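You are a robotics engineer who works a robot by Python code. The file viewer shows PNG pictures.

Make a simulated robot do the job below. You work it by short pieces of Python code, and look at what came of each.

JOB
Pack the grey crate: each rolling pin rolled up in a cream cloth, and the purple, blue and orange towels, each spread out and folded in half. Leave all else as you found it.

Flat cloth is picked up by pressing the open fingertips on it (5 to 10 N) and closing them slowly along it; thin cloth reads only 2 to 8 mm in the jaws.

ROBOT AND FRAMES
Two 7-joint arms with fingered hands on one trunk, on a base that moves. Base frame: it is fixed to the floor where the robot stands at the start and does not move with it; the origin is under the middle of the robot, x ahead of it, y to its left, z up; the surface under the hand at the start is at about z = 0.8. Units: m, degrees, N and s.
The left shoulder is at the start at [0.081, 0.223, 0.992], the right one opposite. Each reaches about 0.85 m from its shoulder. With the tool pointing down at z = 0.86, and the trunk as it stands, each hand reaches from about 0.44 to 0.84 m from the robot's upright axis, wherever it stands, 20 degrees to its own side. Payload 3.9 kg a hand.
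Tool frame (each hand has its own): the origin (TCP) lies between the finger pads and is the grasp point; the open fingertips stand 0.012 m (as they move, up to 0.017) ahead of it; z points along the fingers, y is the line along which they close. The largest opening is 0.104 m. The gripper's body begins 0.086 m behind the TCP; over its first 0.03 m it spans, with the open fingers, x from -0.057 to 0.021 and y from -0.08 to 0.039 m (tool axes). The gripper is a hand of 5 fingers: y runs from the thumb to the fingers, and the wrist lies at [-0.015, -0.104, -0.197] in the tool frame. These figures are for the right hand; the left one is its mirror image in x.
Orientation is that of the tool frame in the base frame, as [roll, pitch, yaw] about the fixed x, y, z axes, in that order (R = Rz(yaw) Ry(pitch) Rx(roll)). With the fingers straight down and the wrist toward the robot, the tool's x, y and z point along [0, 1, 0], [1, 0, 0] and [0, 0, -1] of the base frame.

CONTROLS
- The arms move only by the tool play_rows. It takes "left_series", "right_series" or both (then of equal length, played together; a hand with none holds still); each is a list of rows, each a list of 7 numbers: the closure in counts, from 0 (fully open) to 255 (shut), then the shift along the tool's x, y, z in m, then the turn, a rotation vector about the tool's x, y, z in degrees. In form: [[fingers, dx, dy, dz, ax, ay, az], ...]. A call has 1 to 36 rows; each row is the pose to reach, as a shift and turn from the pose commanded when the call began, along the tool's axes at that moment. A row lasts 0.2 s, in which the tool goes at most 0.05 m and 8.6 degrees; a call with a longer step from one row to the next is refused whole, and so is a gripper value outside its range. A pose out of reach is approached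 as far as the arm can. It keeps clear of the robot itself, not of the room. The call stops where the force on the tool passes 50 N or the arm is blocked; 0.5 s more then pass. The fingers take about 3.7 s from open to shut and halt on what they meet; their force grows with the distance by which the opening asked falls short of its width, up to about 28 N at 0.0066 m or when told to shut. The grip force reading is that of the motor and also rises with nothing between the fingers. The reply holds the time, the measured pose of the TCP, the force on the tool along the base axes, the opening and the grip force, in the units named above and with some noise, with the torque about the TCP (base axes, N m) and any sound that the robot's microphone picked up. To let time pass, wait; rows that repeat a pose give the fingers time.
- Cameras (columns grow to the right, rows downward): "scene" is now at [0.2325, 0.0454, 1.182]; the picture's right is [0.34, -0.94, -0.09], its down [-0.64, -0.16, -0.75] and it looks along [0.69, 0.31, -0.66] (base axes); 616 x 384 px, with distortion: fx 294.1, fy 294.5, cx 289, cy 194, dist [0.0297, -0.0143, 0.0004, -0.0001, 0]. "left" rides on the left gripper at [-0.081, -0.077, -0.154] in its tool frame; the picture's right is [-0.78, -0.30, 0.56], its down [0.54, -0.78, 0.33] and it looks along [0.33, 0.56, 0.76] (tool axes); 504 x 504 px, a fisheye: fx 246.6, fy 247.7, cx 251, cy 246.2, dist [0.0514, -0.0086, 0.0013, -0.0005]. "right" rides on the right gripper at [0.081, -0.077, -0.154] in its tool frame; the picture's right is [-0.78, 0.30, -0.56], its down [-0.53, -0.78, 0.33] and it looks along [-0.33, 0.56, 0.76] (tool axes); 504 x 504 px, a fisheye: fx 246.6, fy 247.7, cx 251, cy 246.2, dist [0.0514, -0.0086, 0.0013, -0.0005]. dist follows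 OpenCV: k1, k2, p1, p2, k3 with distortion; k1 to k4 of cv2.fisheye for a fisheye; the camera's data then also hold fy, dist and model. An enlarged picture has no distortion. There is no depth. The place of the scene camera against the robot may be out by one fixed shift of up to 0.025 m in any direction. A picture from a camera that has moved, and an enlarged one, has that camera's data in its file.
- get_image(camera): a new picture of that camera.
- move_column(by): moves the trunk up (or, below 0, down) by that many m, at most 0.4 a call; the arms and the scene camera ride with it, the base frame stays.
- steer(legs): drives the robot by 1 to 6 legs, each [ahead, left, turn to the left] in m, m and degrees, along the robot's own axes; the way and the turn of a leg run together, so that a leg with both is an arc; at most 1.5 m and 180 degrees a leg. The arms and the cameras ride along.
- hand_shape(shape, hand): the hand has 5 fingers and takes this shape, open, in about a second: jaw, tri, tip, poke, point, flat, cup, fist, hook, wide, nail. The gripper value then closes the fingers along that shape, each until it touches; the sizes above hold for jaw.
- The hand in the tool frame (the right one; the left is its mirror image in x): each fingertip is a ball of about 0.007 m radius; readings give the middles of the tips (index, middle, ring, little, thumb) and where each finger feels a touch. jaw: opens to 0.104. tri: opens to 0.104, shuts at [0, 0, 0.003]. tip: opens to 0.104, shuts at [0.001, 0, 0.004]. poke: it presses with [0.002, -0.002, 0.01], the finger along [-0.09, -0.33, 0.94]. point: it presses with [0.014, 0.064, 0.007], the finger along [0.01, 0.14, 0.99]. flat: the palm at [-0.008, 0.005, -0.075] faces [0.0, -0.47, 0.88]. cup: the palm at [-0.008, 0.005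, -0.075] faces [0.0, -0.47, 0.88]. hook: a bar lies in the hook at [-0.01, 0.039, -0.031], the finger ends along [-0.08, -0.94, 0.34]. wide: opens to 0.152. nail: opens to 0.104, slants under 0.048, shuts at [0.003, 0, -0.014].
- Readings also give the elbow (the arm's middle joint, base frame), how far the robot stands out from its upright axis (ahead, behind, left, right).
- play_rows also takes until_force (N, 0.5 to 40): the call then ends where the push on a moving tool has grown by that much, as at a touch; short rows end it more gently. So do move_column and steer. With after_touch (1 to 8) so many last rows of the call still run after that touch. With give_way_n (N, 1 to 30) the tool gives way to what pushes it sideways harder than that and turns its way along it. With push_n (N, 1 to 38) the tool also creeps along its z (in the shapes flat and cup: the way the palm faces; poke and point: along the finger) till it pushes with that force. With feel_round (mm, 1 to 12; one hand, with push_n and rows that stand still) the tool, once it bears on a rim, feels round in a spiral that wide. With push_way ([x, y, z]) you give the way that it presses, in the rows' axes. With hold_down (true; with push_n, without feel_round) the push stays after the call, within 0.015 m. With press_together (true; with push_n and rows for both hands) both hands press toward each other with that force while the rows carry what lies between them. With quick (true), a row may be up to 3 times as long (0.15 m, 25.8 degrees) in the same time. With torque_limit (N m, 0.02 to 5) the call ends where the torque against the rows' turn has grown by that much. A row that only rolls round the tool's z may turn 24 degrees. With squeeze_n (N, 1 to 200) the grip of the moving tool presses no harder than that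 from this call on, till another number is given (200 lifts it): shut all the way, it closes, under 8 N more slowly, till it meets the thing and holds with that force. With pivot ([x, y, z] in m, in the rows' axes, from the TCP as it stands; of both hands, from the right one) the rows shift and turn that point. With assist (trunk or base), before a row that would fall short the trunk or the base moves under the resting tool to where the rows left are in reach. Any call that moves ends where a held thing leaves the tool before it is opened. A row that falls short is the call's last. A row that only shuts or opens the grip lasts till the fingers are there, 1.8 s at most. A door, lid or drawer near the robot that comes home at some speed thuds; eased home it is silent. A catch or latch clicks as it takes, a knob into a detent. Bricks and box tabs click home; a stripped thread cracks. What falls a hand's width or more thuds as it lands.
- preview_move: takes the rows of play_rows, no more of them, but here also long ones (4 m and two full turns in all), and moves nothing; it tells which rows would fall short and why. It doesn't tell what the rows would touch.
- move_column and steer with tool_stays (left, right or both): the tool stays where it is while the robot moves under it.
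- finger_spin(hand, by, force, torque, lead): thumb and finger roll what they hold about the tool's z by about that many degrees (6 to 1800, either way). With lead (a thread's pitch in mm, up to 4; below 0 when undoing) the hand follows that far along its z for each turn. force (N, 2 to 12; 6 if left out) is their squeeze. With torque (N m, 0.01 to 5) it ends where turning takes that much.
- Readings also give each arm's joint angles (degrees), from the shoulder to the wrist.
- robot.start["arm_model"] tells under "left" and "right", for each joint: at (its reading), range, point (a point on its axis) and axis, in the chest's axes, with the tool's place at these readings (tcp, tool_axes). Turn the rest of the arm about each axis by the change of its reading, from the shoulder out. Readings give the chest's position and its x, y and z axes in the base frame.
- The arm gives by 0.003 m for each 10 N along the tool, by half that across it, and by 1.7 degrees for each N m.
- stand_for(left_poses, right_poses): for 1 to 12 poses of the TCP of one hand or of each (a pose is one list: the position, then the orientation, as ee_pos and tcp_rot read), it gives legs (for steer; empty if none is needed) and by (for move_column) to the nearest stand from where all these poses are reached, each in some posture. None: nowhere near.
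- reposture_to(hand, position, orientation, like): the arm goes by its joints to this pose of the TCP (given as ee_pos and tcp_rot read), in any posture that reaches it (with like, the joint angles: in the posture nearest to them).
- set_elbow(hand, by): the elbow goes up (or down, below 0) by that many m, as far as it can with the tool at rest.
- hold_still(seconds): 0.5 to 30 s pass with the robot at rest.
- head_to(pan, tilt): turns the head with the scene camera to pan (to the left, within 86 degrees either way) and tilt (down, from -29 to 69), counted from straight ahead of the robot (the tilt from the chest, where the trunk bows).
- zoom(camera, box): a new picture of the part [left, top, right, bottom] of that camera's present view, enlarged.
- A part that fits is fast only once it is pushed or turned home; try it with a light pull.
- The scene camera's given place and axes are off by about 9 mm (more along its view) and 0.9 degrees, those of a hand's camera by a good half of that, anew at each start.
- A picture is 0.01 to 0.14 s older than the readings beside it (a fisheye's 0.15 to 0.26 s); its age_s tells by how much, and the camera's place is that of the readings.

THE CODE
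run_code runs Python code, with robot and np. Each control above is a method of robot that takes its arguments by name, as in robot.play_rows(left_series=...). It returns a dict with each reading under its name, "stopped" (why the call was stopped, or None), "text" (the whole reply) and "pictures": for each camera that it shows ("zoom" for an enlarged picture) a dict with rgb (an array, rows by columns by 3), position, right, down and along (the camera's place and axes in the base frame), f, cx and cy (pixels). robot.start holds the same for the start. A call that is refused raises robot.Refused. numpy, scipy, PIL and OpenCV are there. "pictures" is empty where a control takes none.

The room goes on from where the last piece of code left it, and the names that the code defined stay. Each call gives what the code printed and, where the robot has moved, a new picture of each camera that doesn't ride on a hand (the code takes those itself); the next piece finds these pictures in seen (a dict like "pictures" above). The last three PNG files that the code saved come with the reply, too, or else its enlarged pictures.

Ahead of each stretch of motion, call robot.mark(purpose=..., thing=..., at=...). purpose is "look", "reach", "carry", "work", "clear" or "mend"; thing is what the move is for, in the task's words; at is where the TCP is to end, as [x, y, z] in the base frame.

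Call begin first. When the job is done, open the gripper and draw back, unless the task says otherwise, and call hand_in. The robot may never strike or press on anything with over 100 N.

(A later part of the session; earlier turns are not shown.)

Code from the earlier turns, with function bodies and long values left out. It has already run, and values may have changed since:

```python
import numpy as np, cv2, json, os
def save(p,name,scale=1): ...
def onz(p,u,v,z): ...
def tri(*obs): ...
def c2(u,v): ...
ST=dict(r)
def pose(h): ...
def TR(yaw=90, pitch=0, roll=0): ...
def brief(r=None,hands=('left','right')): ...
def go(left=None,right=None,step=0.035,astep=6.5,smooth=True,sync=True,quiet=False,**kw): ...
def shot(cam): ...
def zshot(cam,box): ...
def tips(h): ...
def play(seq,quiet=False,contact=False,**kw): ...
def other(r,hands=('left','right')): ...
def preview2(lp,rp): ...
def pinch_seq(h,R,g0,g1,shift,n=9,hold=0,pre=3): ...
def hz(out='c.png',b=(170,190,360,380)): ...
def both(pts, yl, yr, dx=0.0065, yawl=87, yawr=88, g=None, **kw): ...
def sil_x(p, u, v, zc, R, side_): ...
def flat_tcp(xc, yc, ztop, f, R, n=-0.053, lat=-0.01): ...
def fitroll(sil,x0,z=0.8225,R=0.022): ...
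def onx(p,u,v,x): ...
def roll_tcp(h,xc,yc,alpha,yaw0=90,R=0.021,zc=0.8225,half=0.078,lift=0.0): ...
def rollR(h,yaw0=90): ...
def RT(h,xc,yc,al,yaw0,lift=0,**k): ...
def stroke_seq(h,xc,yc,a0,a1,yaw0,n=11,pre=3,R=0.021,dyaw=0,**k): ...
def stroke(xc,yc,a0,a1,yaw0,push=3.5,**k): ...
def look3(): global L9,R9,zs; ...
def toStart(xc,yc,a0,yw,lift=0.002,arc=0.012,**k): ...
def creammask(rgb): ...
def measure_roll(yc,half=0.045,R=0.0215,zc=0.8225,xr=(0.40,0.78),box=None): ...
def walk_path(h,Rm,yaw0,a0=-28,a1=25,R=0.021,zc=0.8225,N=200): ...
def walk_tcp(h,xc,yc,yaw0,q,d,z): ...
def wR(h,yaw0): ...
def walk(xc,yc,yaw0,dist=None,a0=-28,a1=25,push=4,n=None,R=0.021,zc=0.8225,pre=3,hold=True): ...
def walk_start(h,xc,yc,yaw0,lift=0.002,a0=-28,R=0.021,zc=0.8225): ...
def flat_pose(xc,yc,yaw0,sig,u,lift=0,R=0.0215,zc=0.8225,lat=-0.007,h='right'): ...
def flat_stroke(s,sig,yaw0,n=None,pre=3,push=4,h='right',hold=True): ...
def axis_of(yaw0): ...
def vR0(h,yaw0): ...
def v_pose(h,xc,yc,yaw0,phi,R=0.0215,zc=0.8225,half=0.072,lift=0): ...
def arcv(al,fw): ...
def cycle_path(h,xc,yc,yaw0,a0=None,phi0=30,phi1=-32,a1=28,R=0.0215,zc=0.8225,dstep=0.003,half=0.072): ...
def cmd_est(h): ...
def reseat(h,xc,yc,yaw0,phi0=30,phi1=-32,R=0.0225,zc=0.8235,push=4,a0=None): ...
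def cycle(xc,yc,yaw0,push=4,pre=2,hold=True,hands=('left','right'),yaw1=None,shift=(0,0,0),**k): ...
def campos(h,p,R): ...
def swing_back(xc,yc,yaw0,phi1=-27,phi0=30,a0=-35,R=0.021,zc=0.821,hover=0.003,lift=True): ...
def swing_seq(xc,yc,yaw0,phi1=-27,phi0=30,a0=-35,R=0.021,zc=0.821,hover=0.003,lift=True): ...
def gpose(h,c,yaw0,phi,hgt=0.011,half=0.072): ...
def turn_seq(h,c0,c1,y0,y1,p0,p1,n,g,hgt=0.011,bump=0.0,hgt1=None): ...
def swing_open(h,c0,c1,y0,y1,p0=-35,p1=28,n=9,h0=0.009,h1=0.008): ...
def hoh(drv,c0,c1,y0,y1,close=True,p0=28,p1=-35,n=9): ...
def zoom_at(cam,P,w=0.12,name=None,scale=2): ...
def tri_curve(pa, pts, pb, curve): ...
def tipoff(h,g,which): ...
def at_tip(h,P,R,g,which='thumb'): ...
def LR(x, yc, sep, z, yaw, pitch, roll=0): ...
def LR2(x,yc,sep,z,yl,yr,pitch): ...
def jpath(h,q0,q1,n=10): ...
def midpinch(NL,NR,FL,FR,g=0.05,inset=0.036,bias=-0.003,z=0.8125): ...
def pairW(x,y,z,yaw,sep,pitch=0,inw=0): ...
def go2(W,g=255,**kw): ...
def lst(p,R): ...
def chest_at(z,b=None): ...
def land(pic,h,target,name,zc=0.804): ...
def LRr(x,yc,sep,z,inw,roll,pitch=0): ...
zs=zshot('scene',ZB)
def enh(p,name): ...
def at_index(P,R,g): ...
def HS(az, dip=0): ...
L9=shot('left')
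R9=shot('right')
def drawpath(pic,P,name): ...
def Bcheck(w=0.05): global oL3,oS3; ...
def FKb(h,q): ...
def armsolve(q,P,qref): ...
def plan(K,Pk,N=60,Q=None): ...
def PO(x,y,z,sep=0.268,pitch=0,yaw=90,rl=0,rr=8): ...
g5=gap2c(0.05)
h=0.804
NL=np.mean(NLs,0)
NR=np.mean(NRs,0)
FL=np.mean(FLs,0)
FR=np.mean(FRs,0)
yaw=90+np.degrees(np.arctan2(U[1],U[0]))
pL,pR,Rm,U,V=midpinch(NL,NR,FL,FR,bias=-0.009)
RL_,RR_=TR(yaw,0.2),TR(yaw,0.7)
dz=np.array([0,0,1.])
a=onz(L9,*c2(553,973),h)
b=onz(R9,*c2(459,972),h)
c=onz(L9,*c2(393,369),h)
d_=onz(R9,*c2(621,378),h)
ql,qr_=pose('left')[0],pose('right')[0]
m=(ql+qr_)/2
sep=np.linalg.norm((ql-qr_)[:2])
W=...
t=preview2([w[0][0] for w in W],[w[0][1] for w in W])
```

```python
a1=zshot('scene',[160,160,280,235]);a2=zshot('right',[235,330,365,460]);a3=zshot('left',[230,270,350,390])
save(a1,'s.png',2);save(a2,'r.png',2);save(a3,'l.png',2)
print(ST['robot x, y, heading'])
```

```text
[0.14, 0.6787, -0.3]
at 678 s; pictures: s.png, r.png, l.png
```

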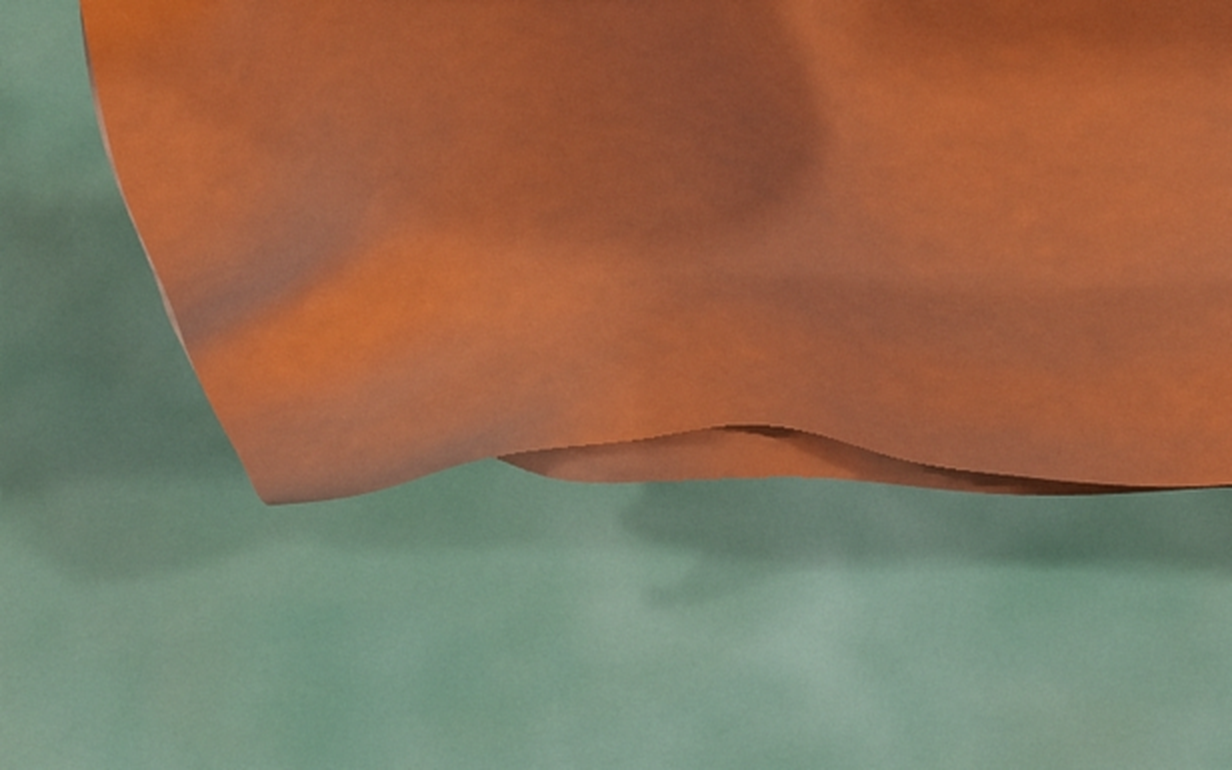

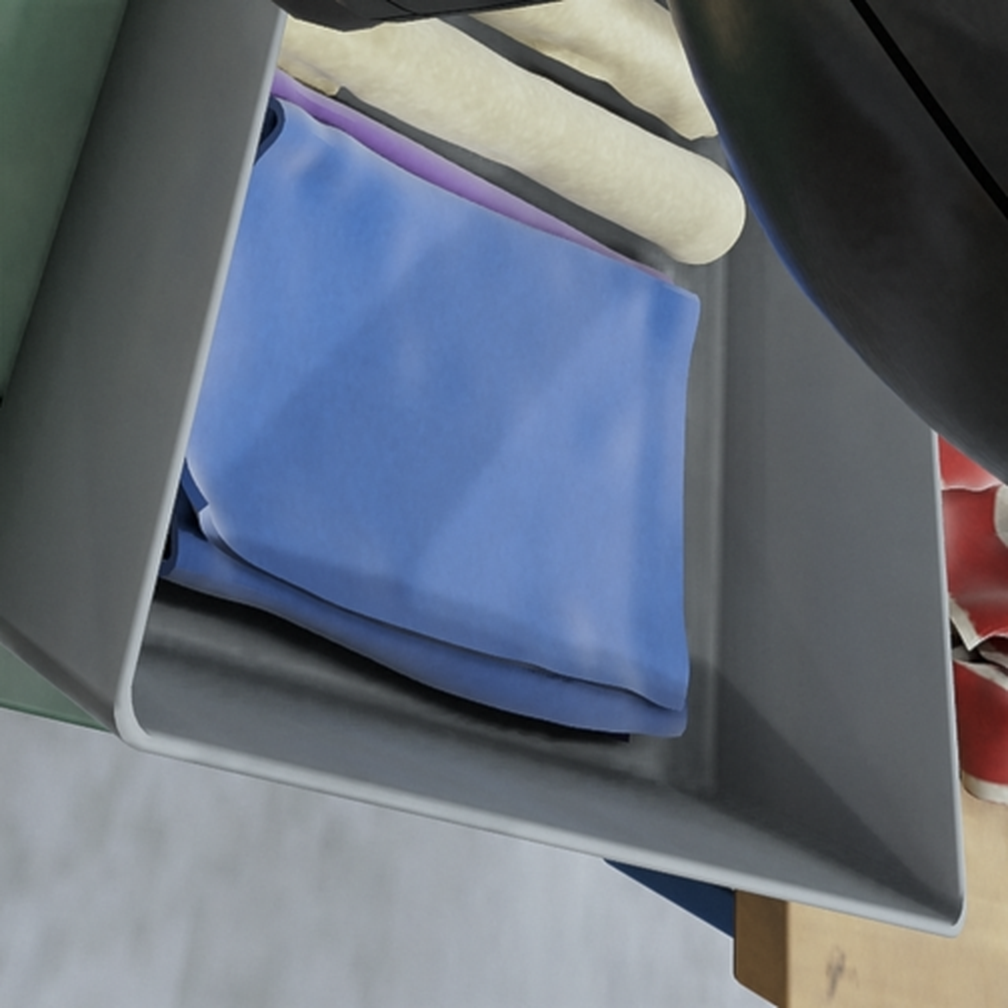

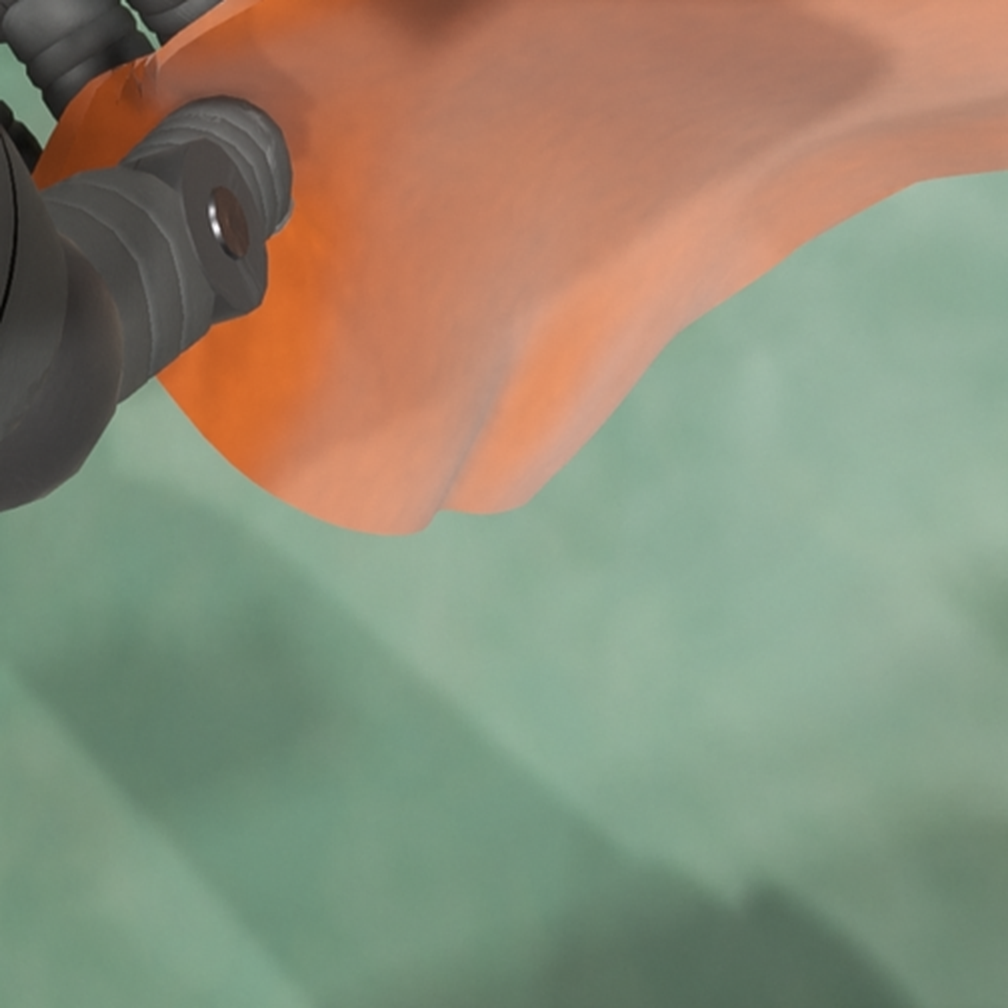

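```python
Pq=np.array([0.42,0.30,0.825])
kS=zoom_at('scene',Pq,0.09,'s.png');kR=zoom_at('right',Pq,0.07,'r.png')
print(kS['position'],kR['position'])
```

```text
[0.25523808 0.66775852 1.36036064] [0.45536783 0.64568879 1.26245735]
at 678 s; pictures: s.png, r.png
```

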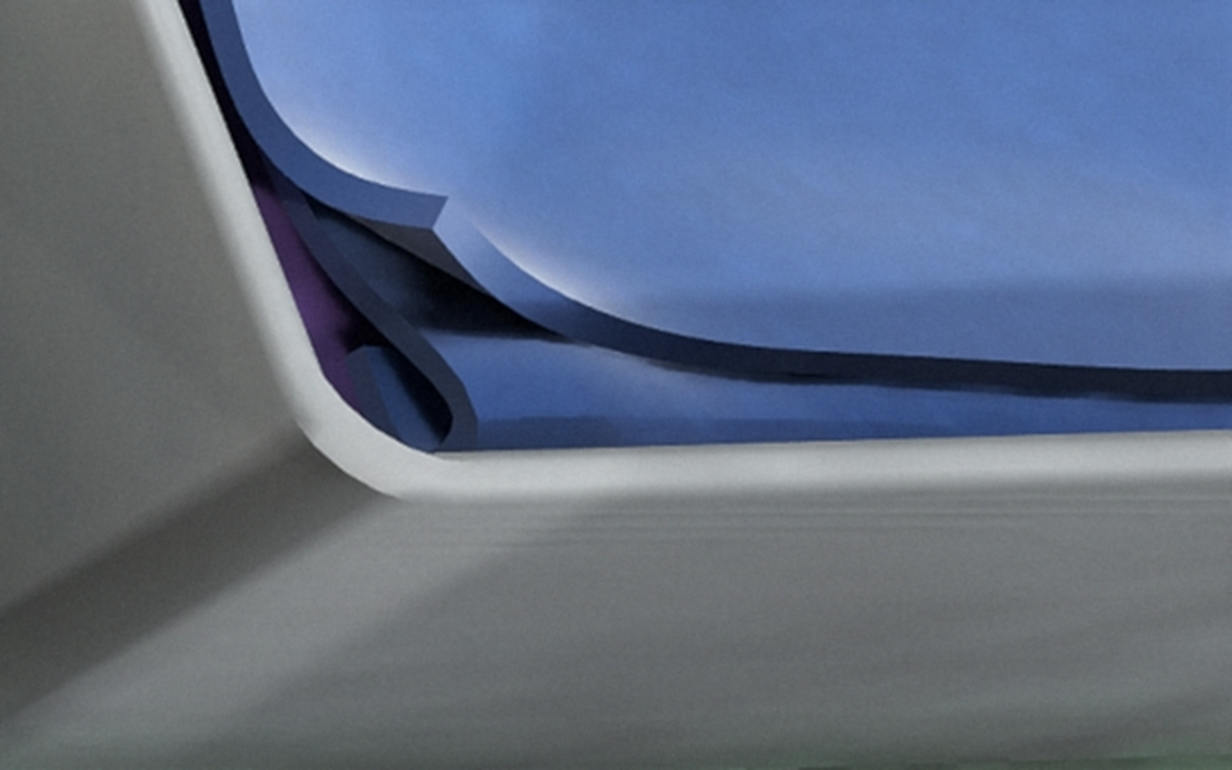

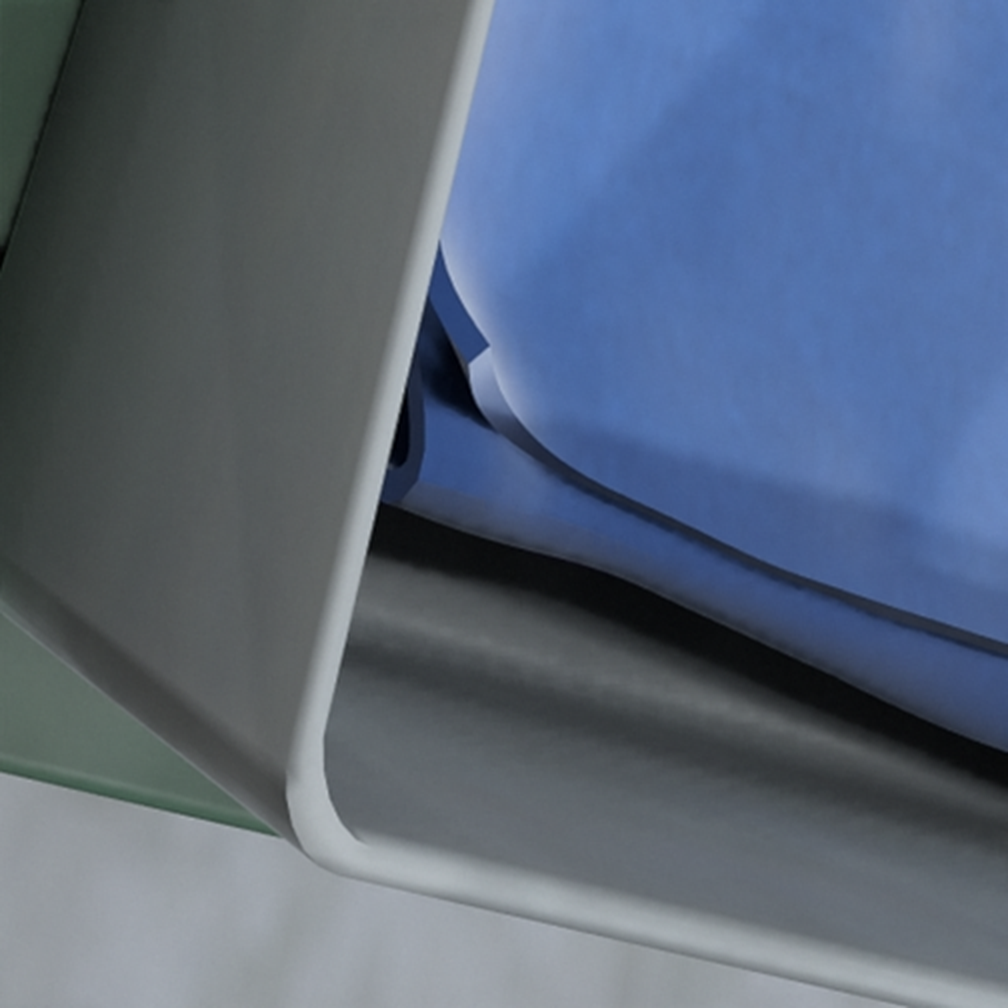

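```python
bx,by,bh=ST['robot x, y, heading'];t=np.radians(bh);dx,dy=-0.04-bx,0.185-by
robot.mark(purpose='carry',thing='folded orange towel to the grey crate',at=[0.35,0.073,1.11])
r=other(robot.steer(legs=[[dx*np.cos(t)+dy*np.sin(t),-dx*np.sin(t)+dy*np.cos(t),-bh]]));brief(r,('left','right'))
print(ST['robot x, y, heading'],ST['right_elbow'],ST['left_elbow'])
ZB=[150,40,450,280];look3()
```

```text
left [0.3473, 0.3054, 1.111] [-179.9, -0.2, 90.3] F [0.5, -0.7, -0.5] gap 0.0148 gf 11.9 q [100, 41, -74, 130, 72, -101, 84]
right [0.3487, 0.0787, 1.1115] [-180.0, 0.1, 90.3] F [0.3, 0.3, 0.3] gap 0.0076 gf 11.8 q [121, 42, -96, 129, -102, 85, -92]
[-0.0402, 0.1952, -0.5] [0.202, -0.2319, 1.318] [0.235, 0.618, 1.24]
at 681 s; pictures: scene, s.png, l.png, r.png
```

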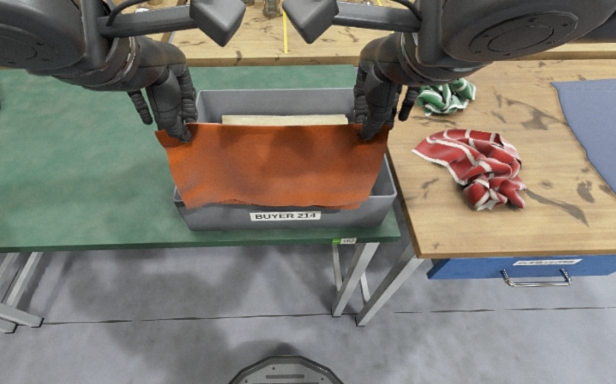

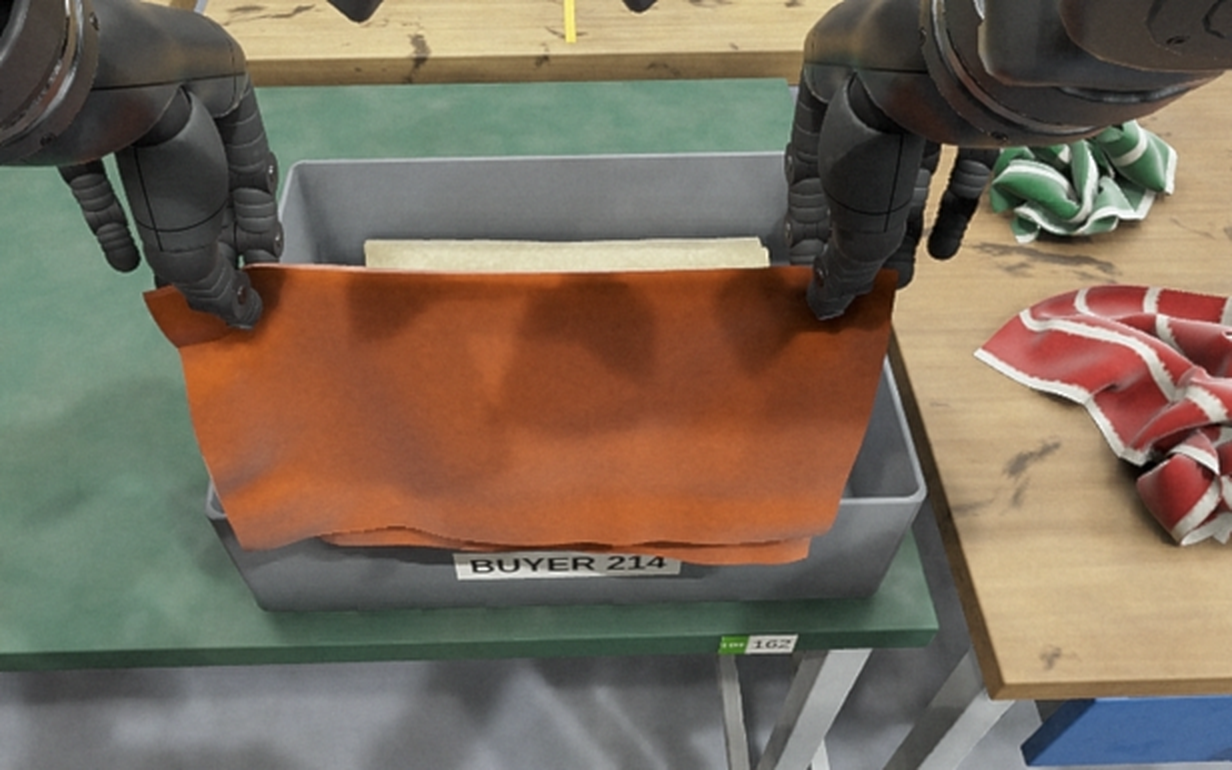

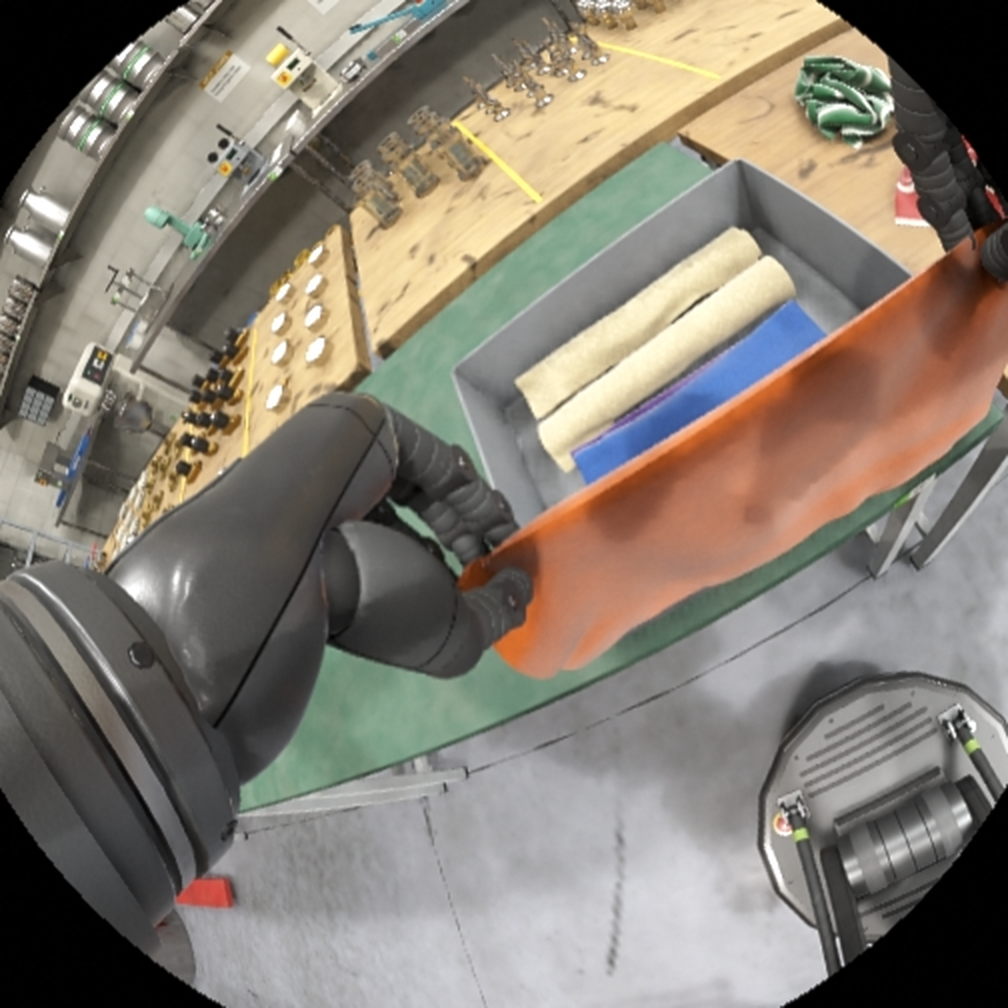

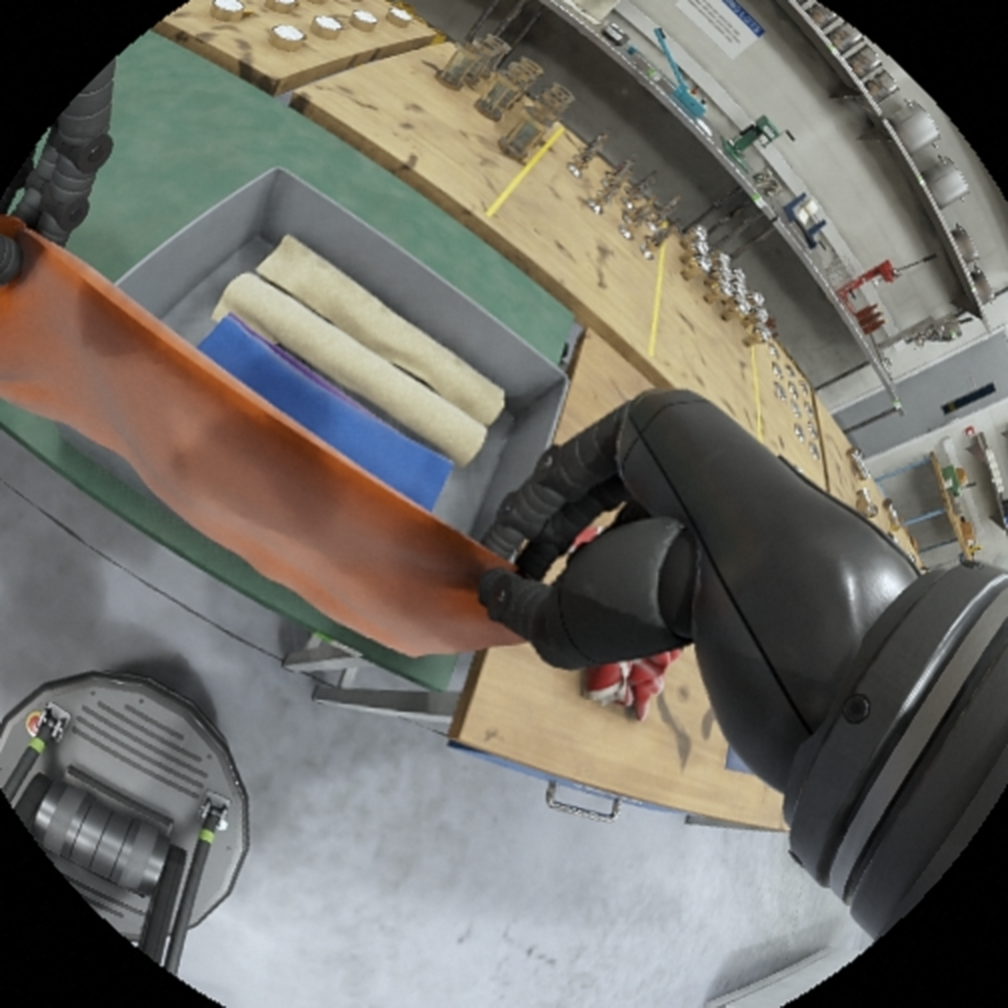

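```python
print('rim',onz(zs,*c2(210,515),0.912),onz(zs,*c2(922,500),0.912),onz(zs,*c2(292,162),0.912))
print('blue far corners',tri((L9,*c2(573,455)),(R9,*c2(231,314))),tri((L9,*c2(793,301)),(R9,*c2(453,462))))
sp=0.2265;yc=0.186
def PW(x,z,p=0): return pairW(x,yc,z,90,sp,p)
W1=[(PW(0.348,1.045),4),(PW(0.39,1.015,-2),3),(PW(0.44,1.0,-5),4),(PW(0.485,0.96,-8),4)]
W2=[(PW(0.515,0.915,-8),4),(PW(0.54,0.88,-7),3),(PW(0.556,0.860,-6),3)]
t=preview2([w[0][0] for w in W1+W2],[w[0][1] for w in W1+W2]);print(t)
if 'every row is in reach' in t:
    robot.mark(purpose='carry',thing='folded orange towel into the grey crate',at=[0.556,0.073,0.86])
    go2(W1);print(ST['right_elbow'],ST['left_elbow'])
    ZB=[170,60,430,250];look3()
```

```text
rim [0.38678617 0.3895039  0.912     ] [ 0.38970738 -0.02066026  0.912     ] [0.72033933 0.39601375 0.912     ]
blue far corners (array([0.6002, 0.3374, 0.8031]), [0.0012, 0.0012]) (array([0.5916, 0.0379, 0.8222]), [0.0005, 0.0005])
every row is in reach
left fingertips at the last pose, as now bent (base frame): [[0.571, 0.295, 0.855], [0.571, 0.312, 0.855], [0.567, 0.329, 0.858], [0.57, 0.343, 0.87], [0.552, 0.299, 0.86]]
right fingertips at the last pose, as now bent (base frame): [[0.569, 0.08, 0.854], [0.568, 0.063, 0.855], [0.564, 0.047, 0.859], [0.567, 0.031, 0.871], [0.553, 0.075, 0.859]]
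  > left joints allow a turn about the tool's z of: [140.0, -120.0]
  > right joints allow a turn about the tool's z of: [120.0, -40.0]
left [0.4864, 0.3012, 0.9584] [-171.9, 0.3, 89.9] F [0.3, -0.3, -0.3] gap 0.0129 gf 11.7 q [84, 34, -85, 99, 58, -80, 67]
right [0.4866, 0.0752, 0.9592] [-172.0, 0.0, 90.2] F [-0.1, 0.5, 0.3] gap 0.0073 gf 12.0 q [101, 34, -107, 99, -112, 66, -108]
   off left [ 0.0014  0.002  -0.0016]
   off right [ 0.0016  0.0025 -0.0008]
[0.256, -0.195, 1.234] [0.261, 0.582, 1.161]
at 688 s; pictures: scene, s.png, l.png, r.png
```

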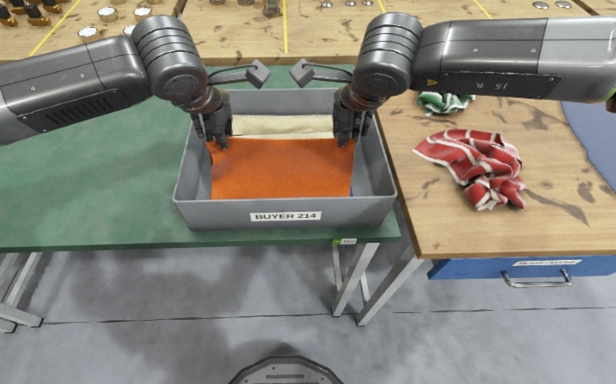

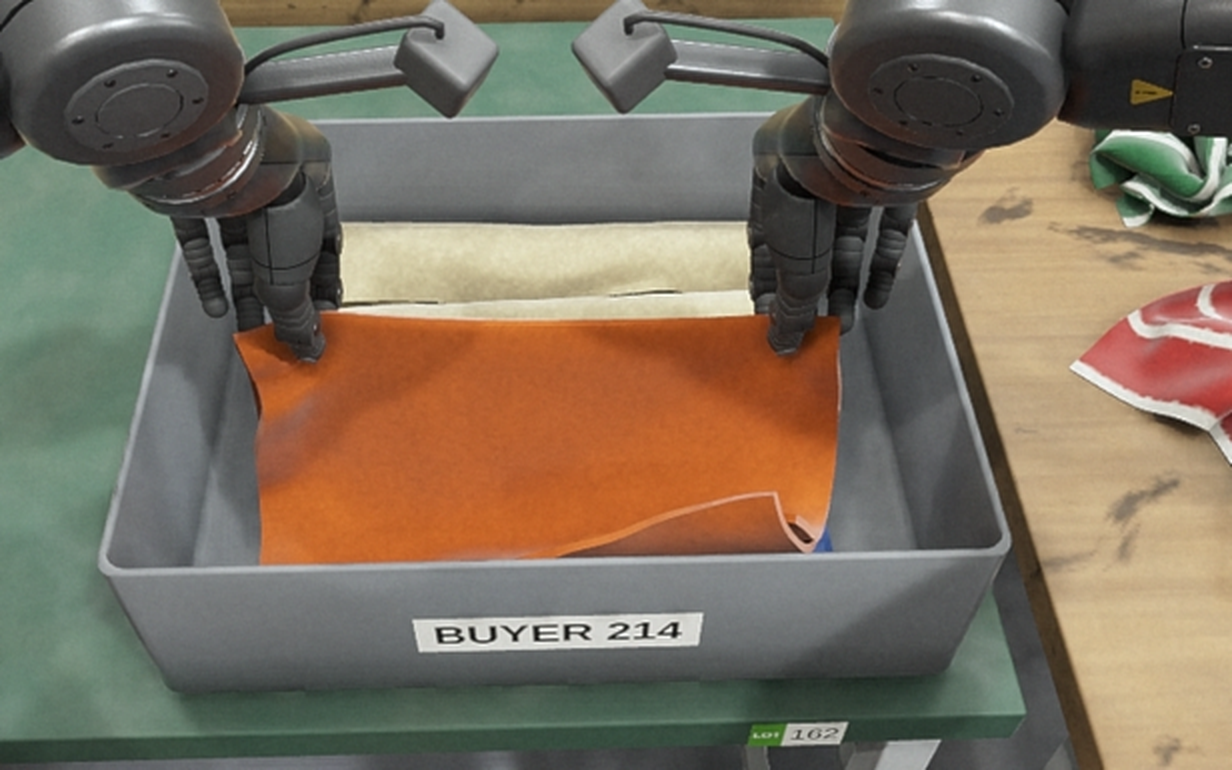

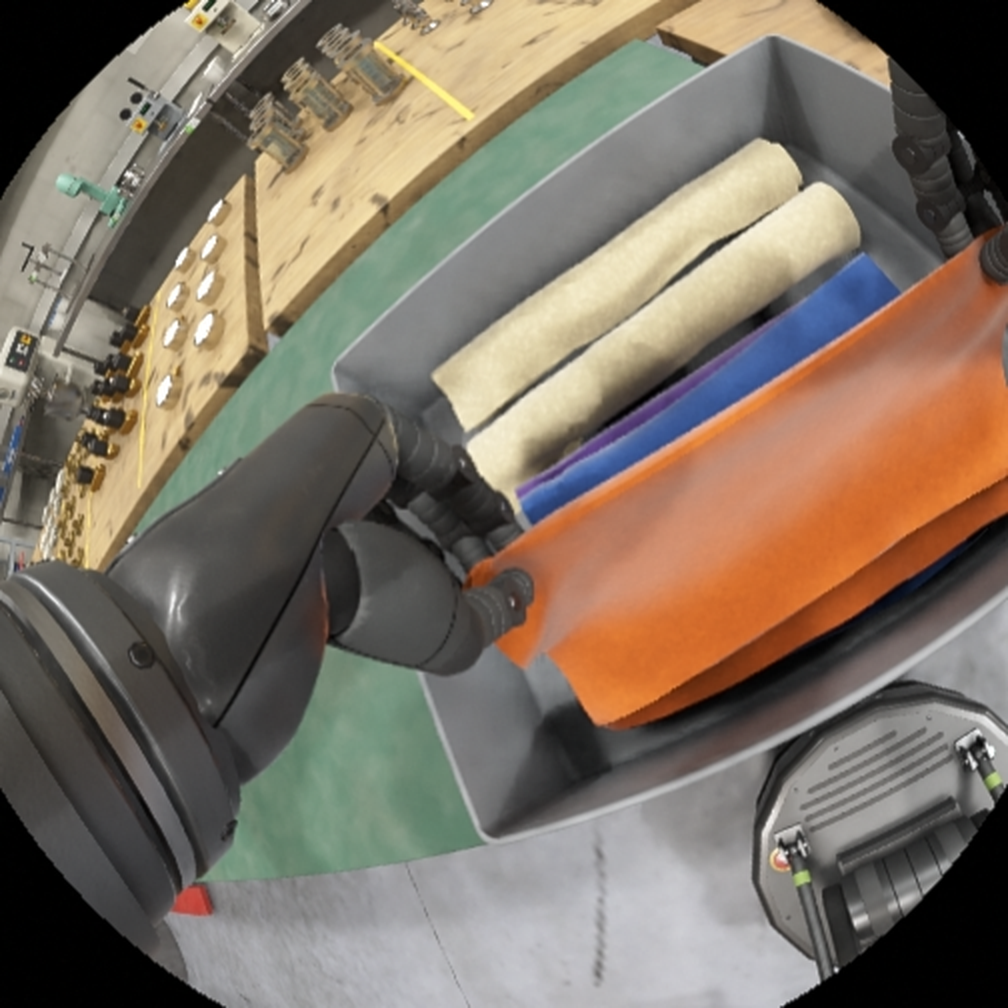

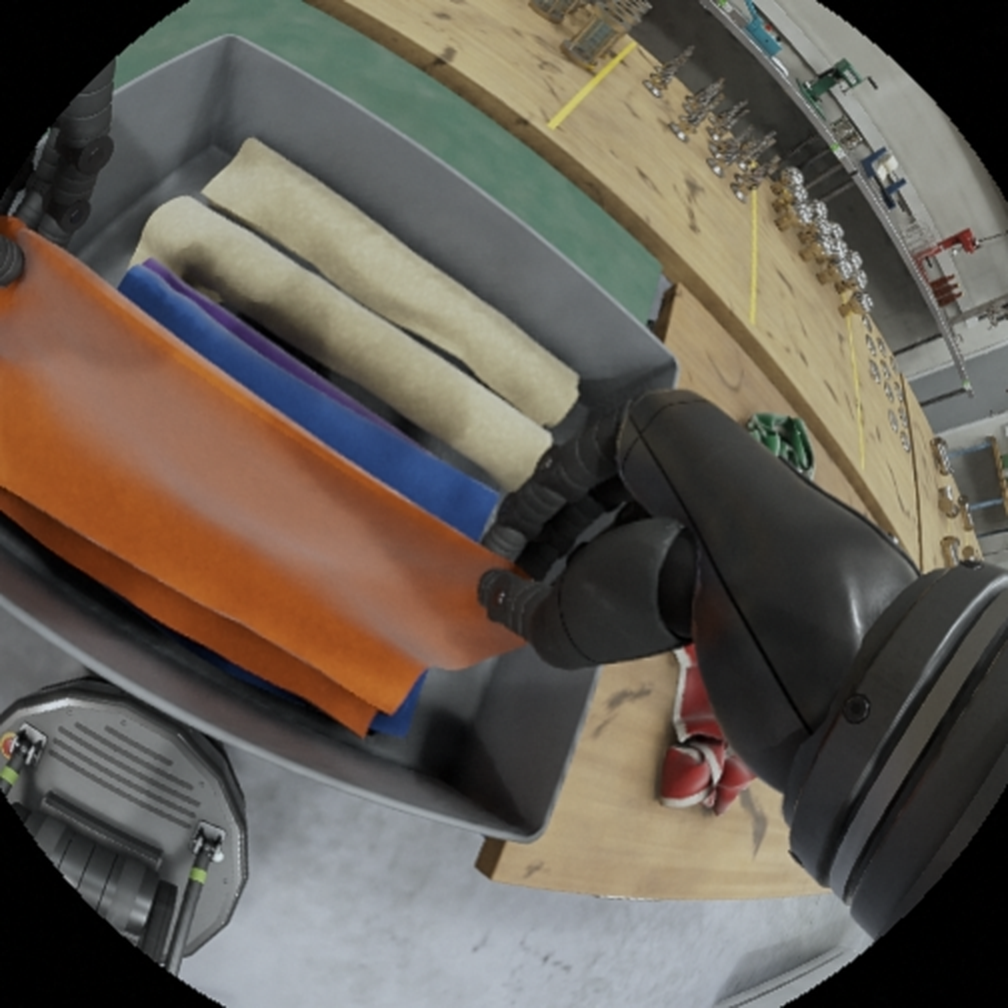

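```python
mL=zshot('left',[250,290,370,410]);mR=zshot('right',[130,290,250,410]);zs=zshot('scene',ZB)
save(mL,'l.png',2);save(mR,'r.png',2);save(zs,'s.png',2)
L9=shot('left');R9=shot('right')
for z in (0.835,0.845): print(onz(L9,*c2(600,727),z),onz(R9,*c2(392,713),z),onz(R9,*c2(364,736),z),onz(R9,*c2(405,737),z-0.01))
```

```text
[0.41964319 0.34173309 0.835     ] [0.4231475  0.04725644 0.835     ] [0.40409277 0.05720481 0.835     ] [0.41218682 0.0293274  0.825     ]
[0.42010713 0.33758457 0.845     ] [0.42350748 0.05100003 0.845     ] [0.40511977 0.06060014 0.845     ] [0.41290533 0.03355077 0.835     ]
at 689 s; pictures: l.png, r.png, s.png
```

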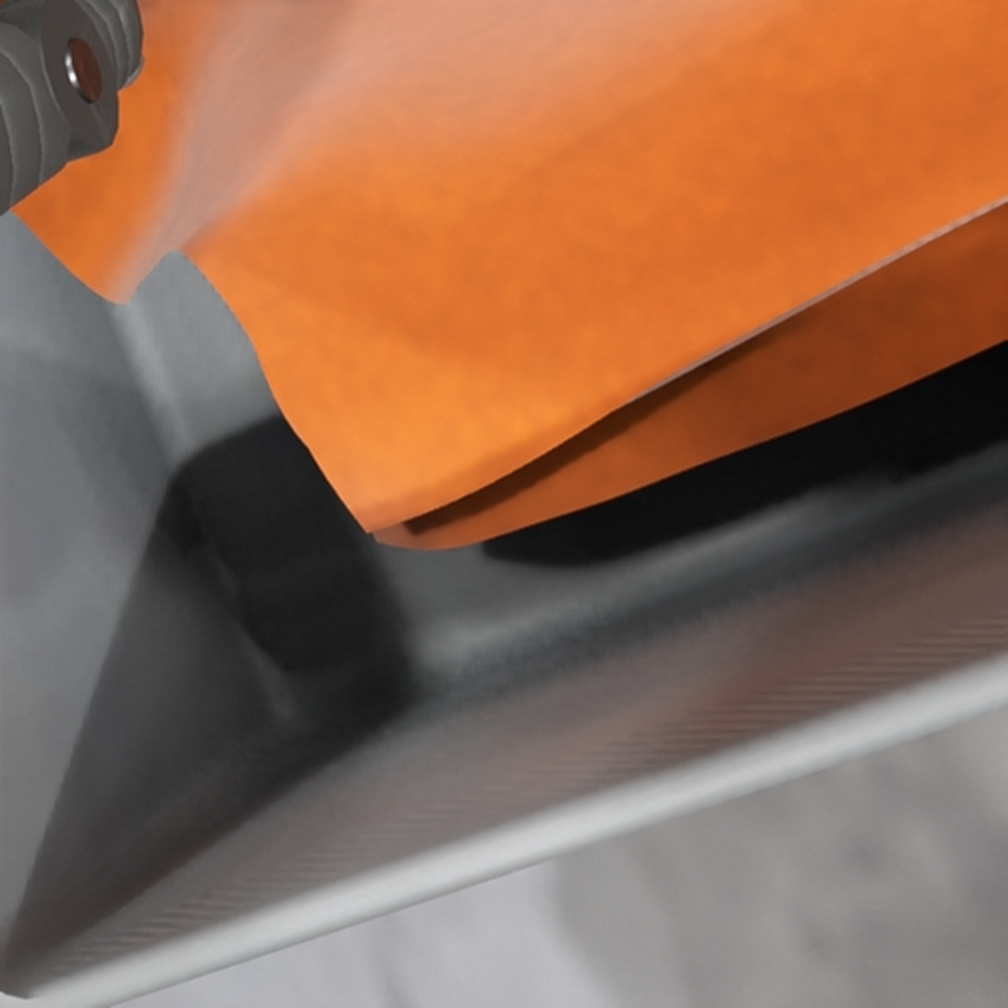

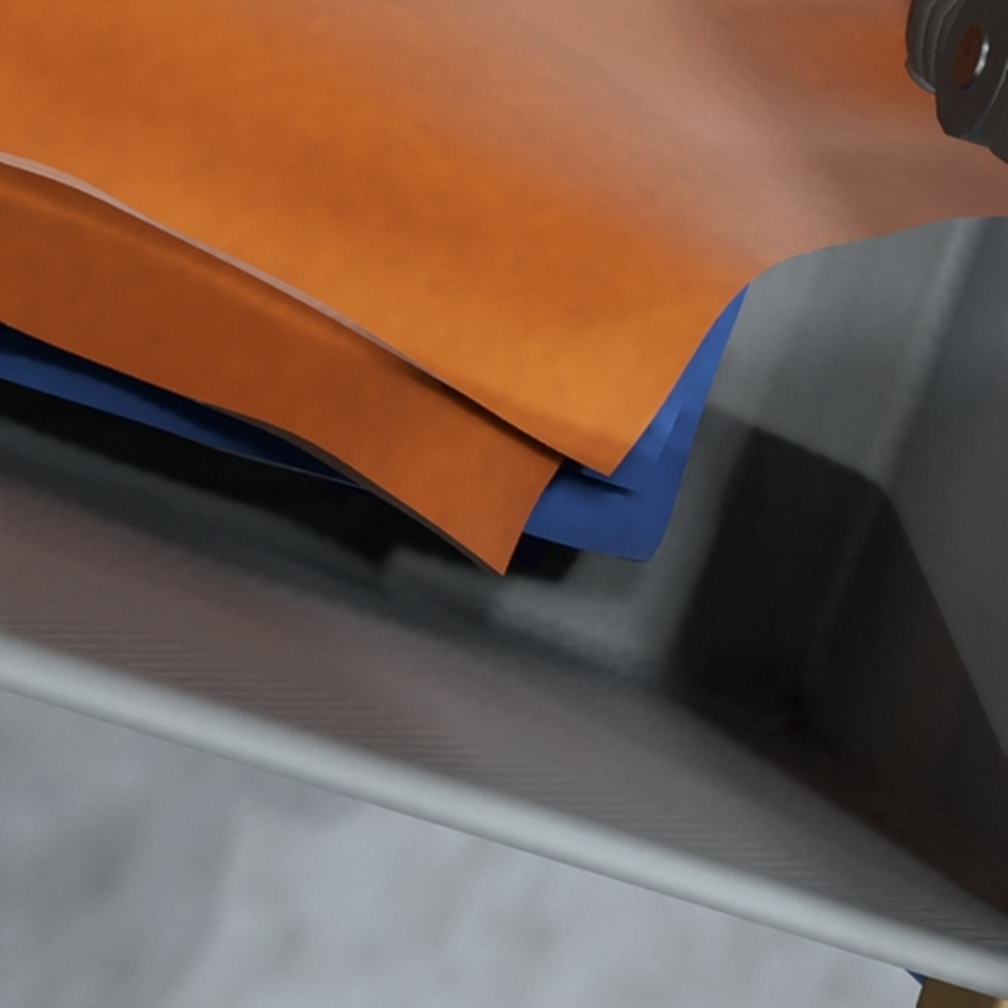

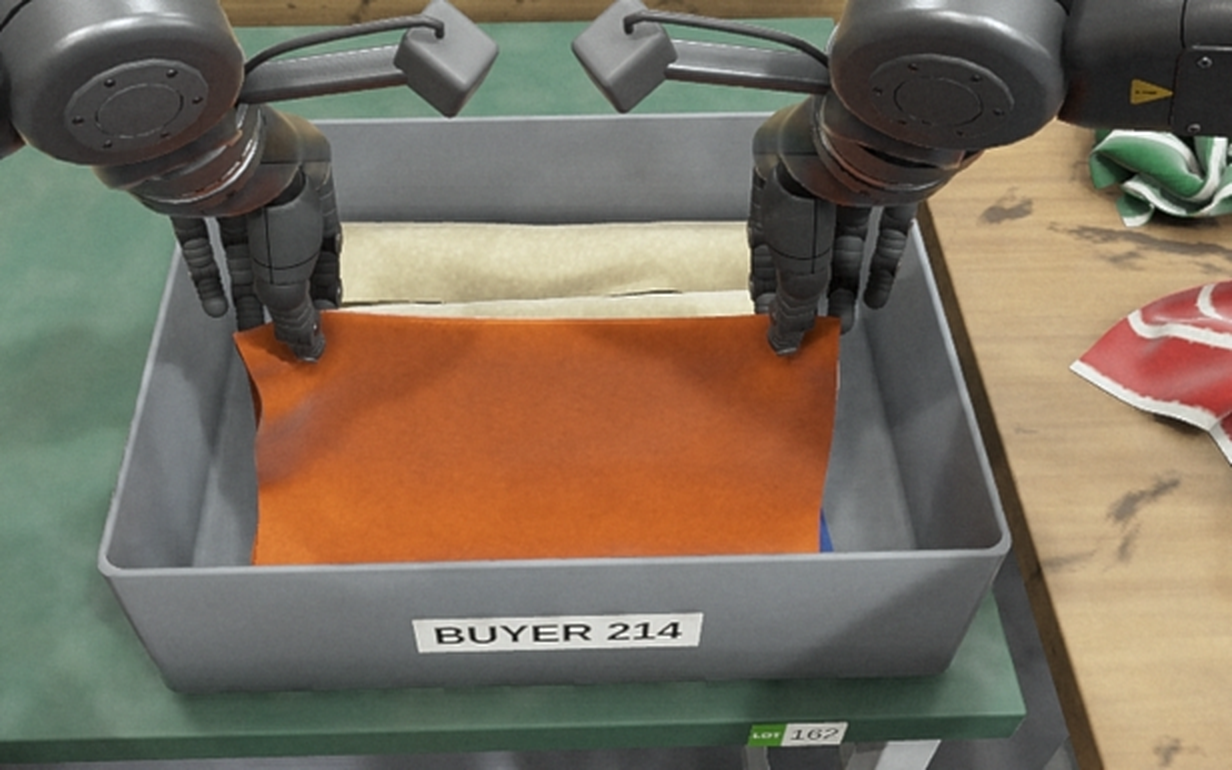

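```python
yc=0.178
go2([(pairW(0.515,0.179,0.957,90,sp,-8),5),(pairW(0.53,0.178,0.93,90,sp,-8),3)])
mL=zshot('left',[250,310,400,460]);mR=zshot('right',[100,310,250,460]);zs=zshot('scene',ZB)
save(mL,'l.png',2);save(mR,'r.png',2);save(zs,'s.png',2)
```

```text
> left joints allow a turn about the tool's z of: [100.0, -100.0]
  > right joints allow a turn about the tool's z of: [100.0, -30.0]
left [0.5312, 0.2915, 0.9301] [-171.8, -0.2, 89.9] F [0.5, -0.3, -0.3] gap 0.0126 gf 12.2 q [83, 28, -86, 86, 57, -74, 62]
right [0.5301, 0.0649, 0.9299] [-171.9, -0.1, 90.2] F [0.1, 0.7, 0.4] gap 0.0073 gf 12.1 q [96, 31, -107, 87, -112, 61, -115]
at 691 s; pictures: scene, l.png, r.png, s.png
```

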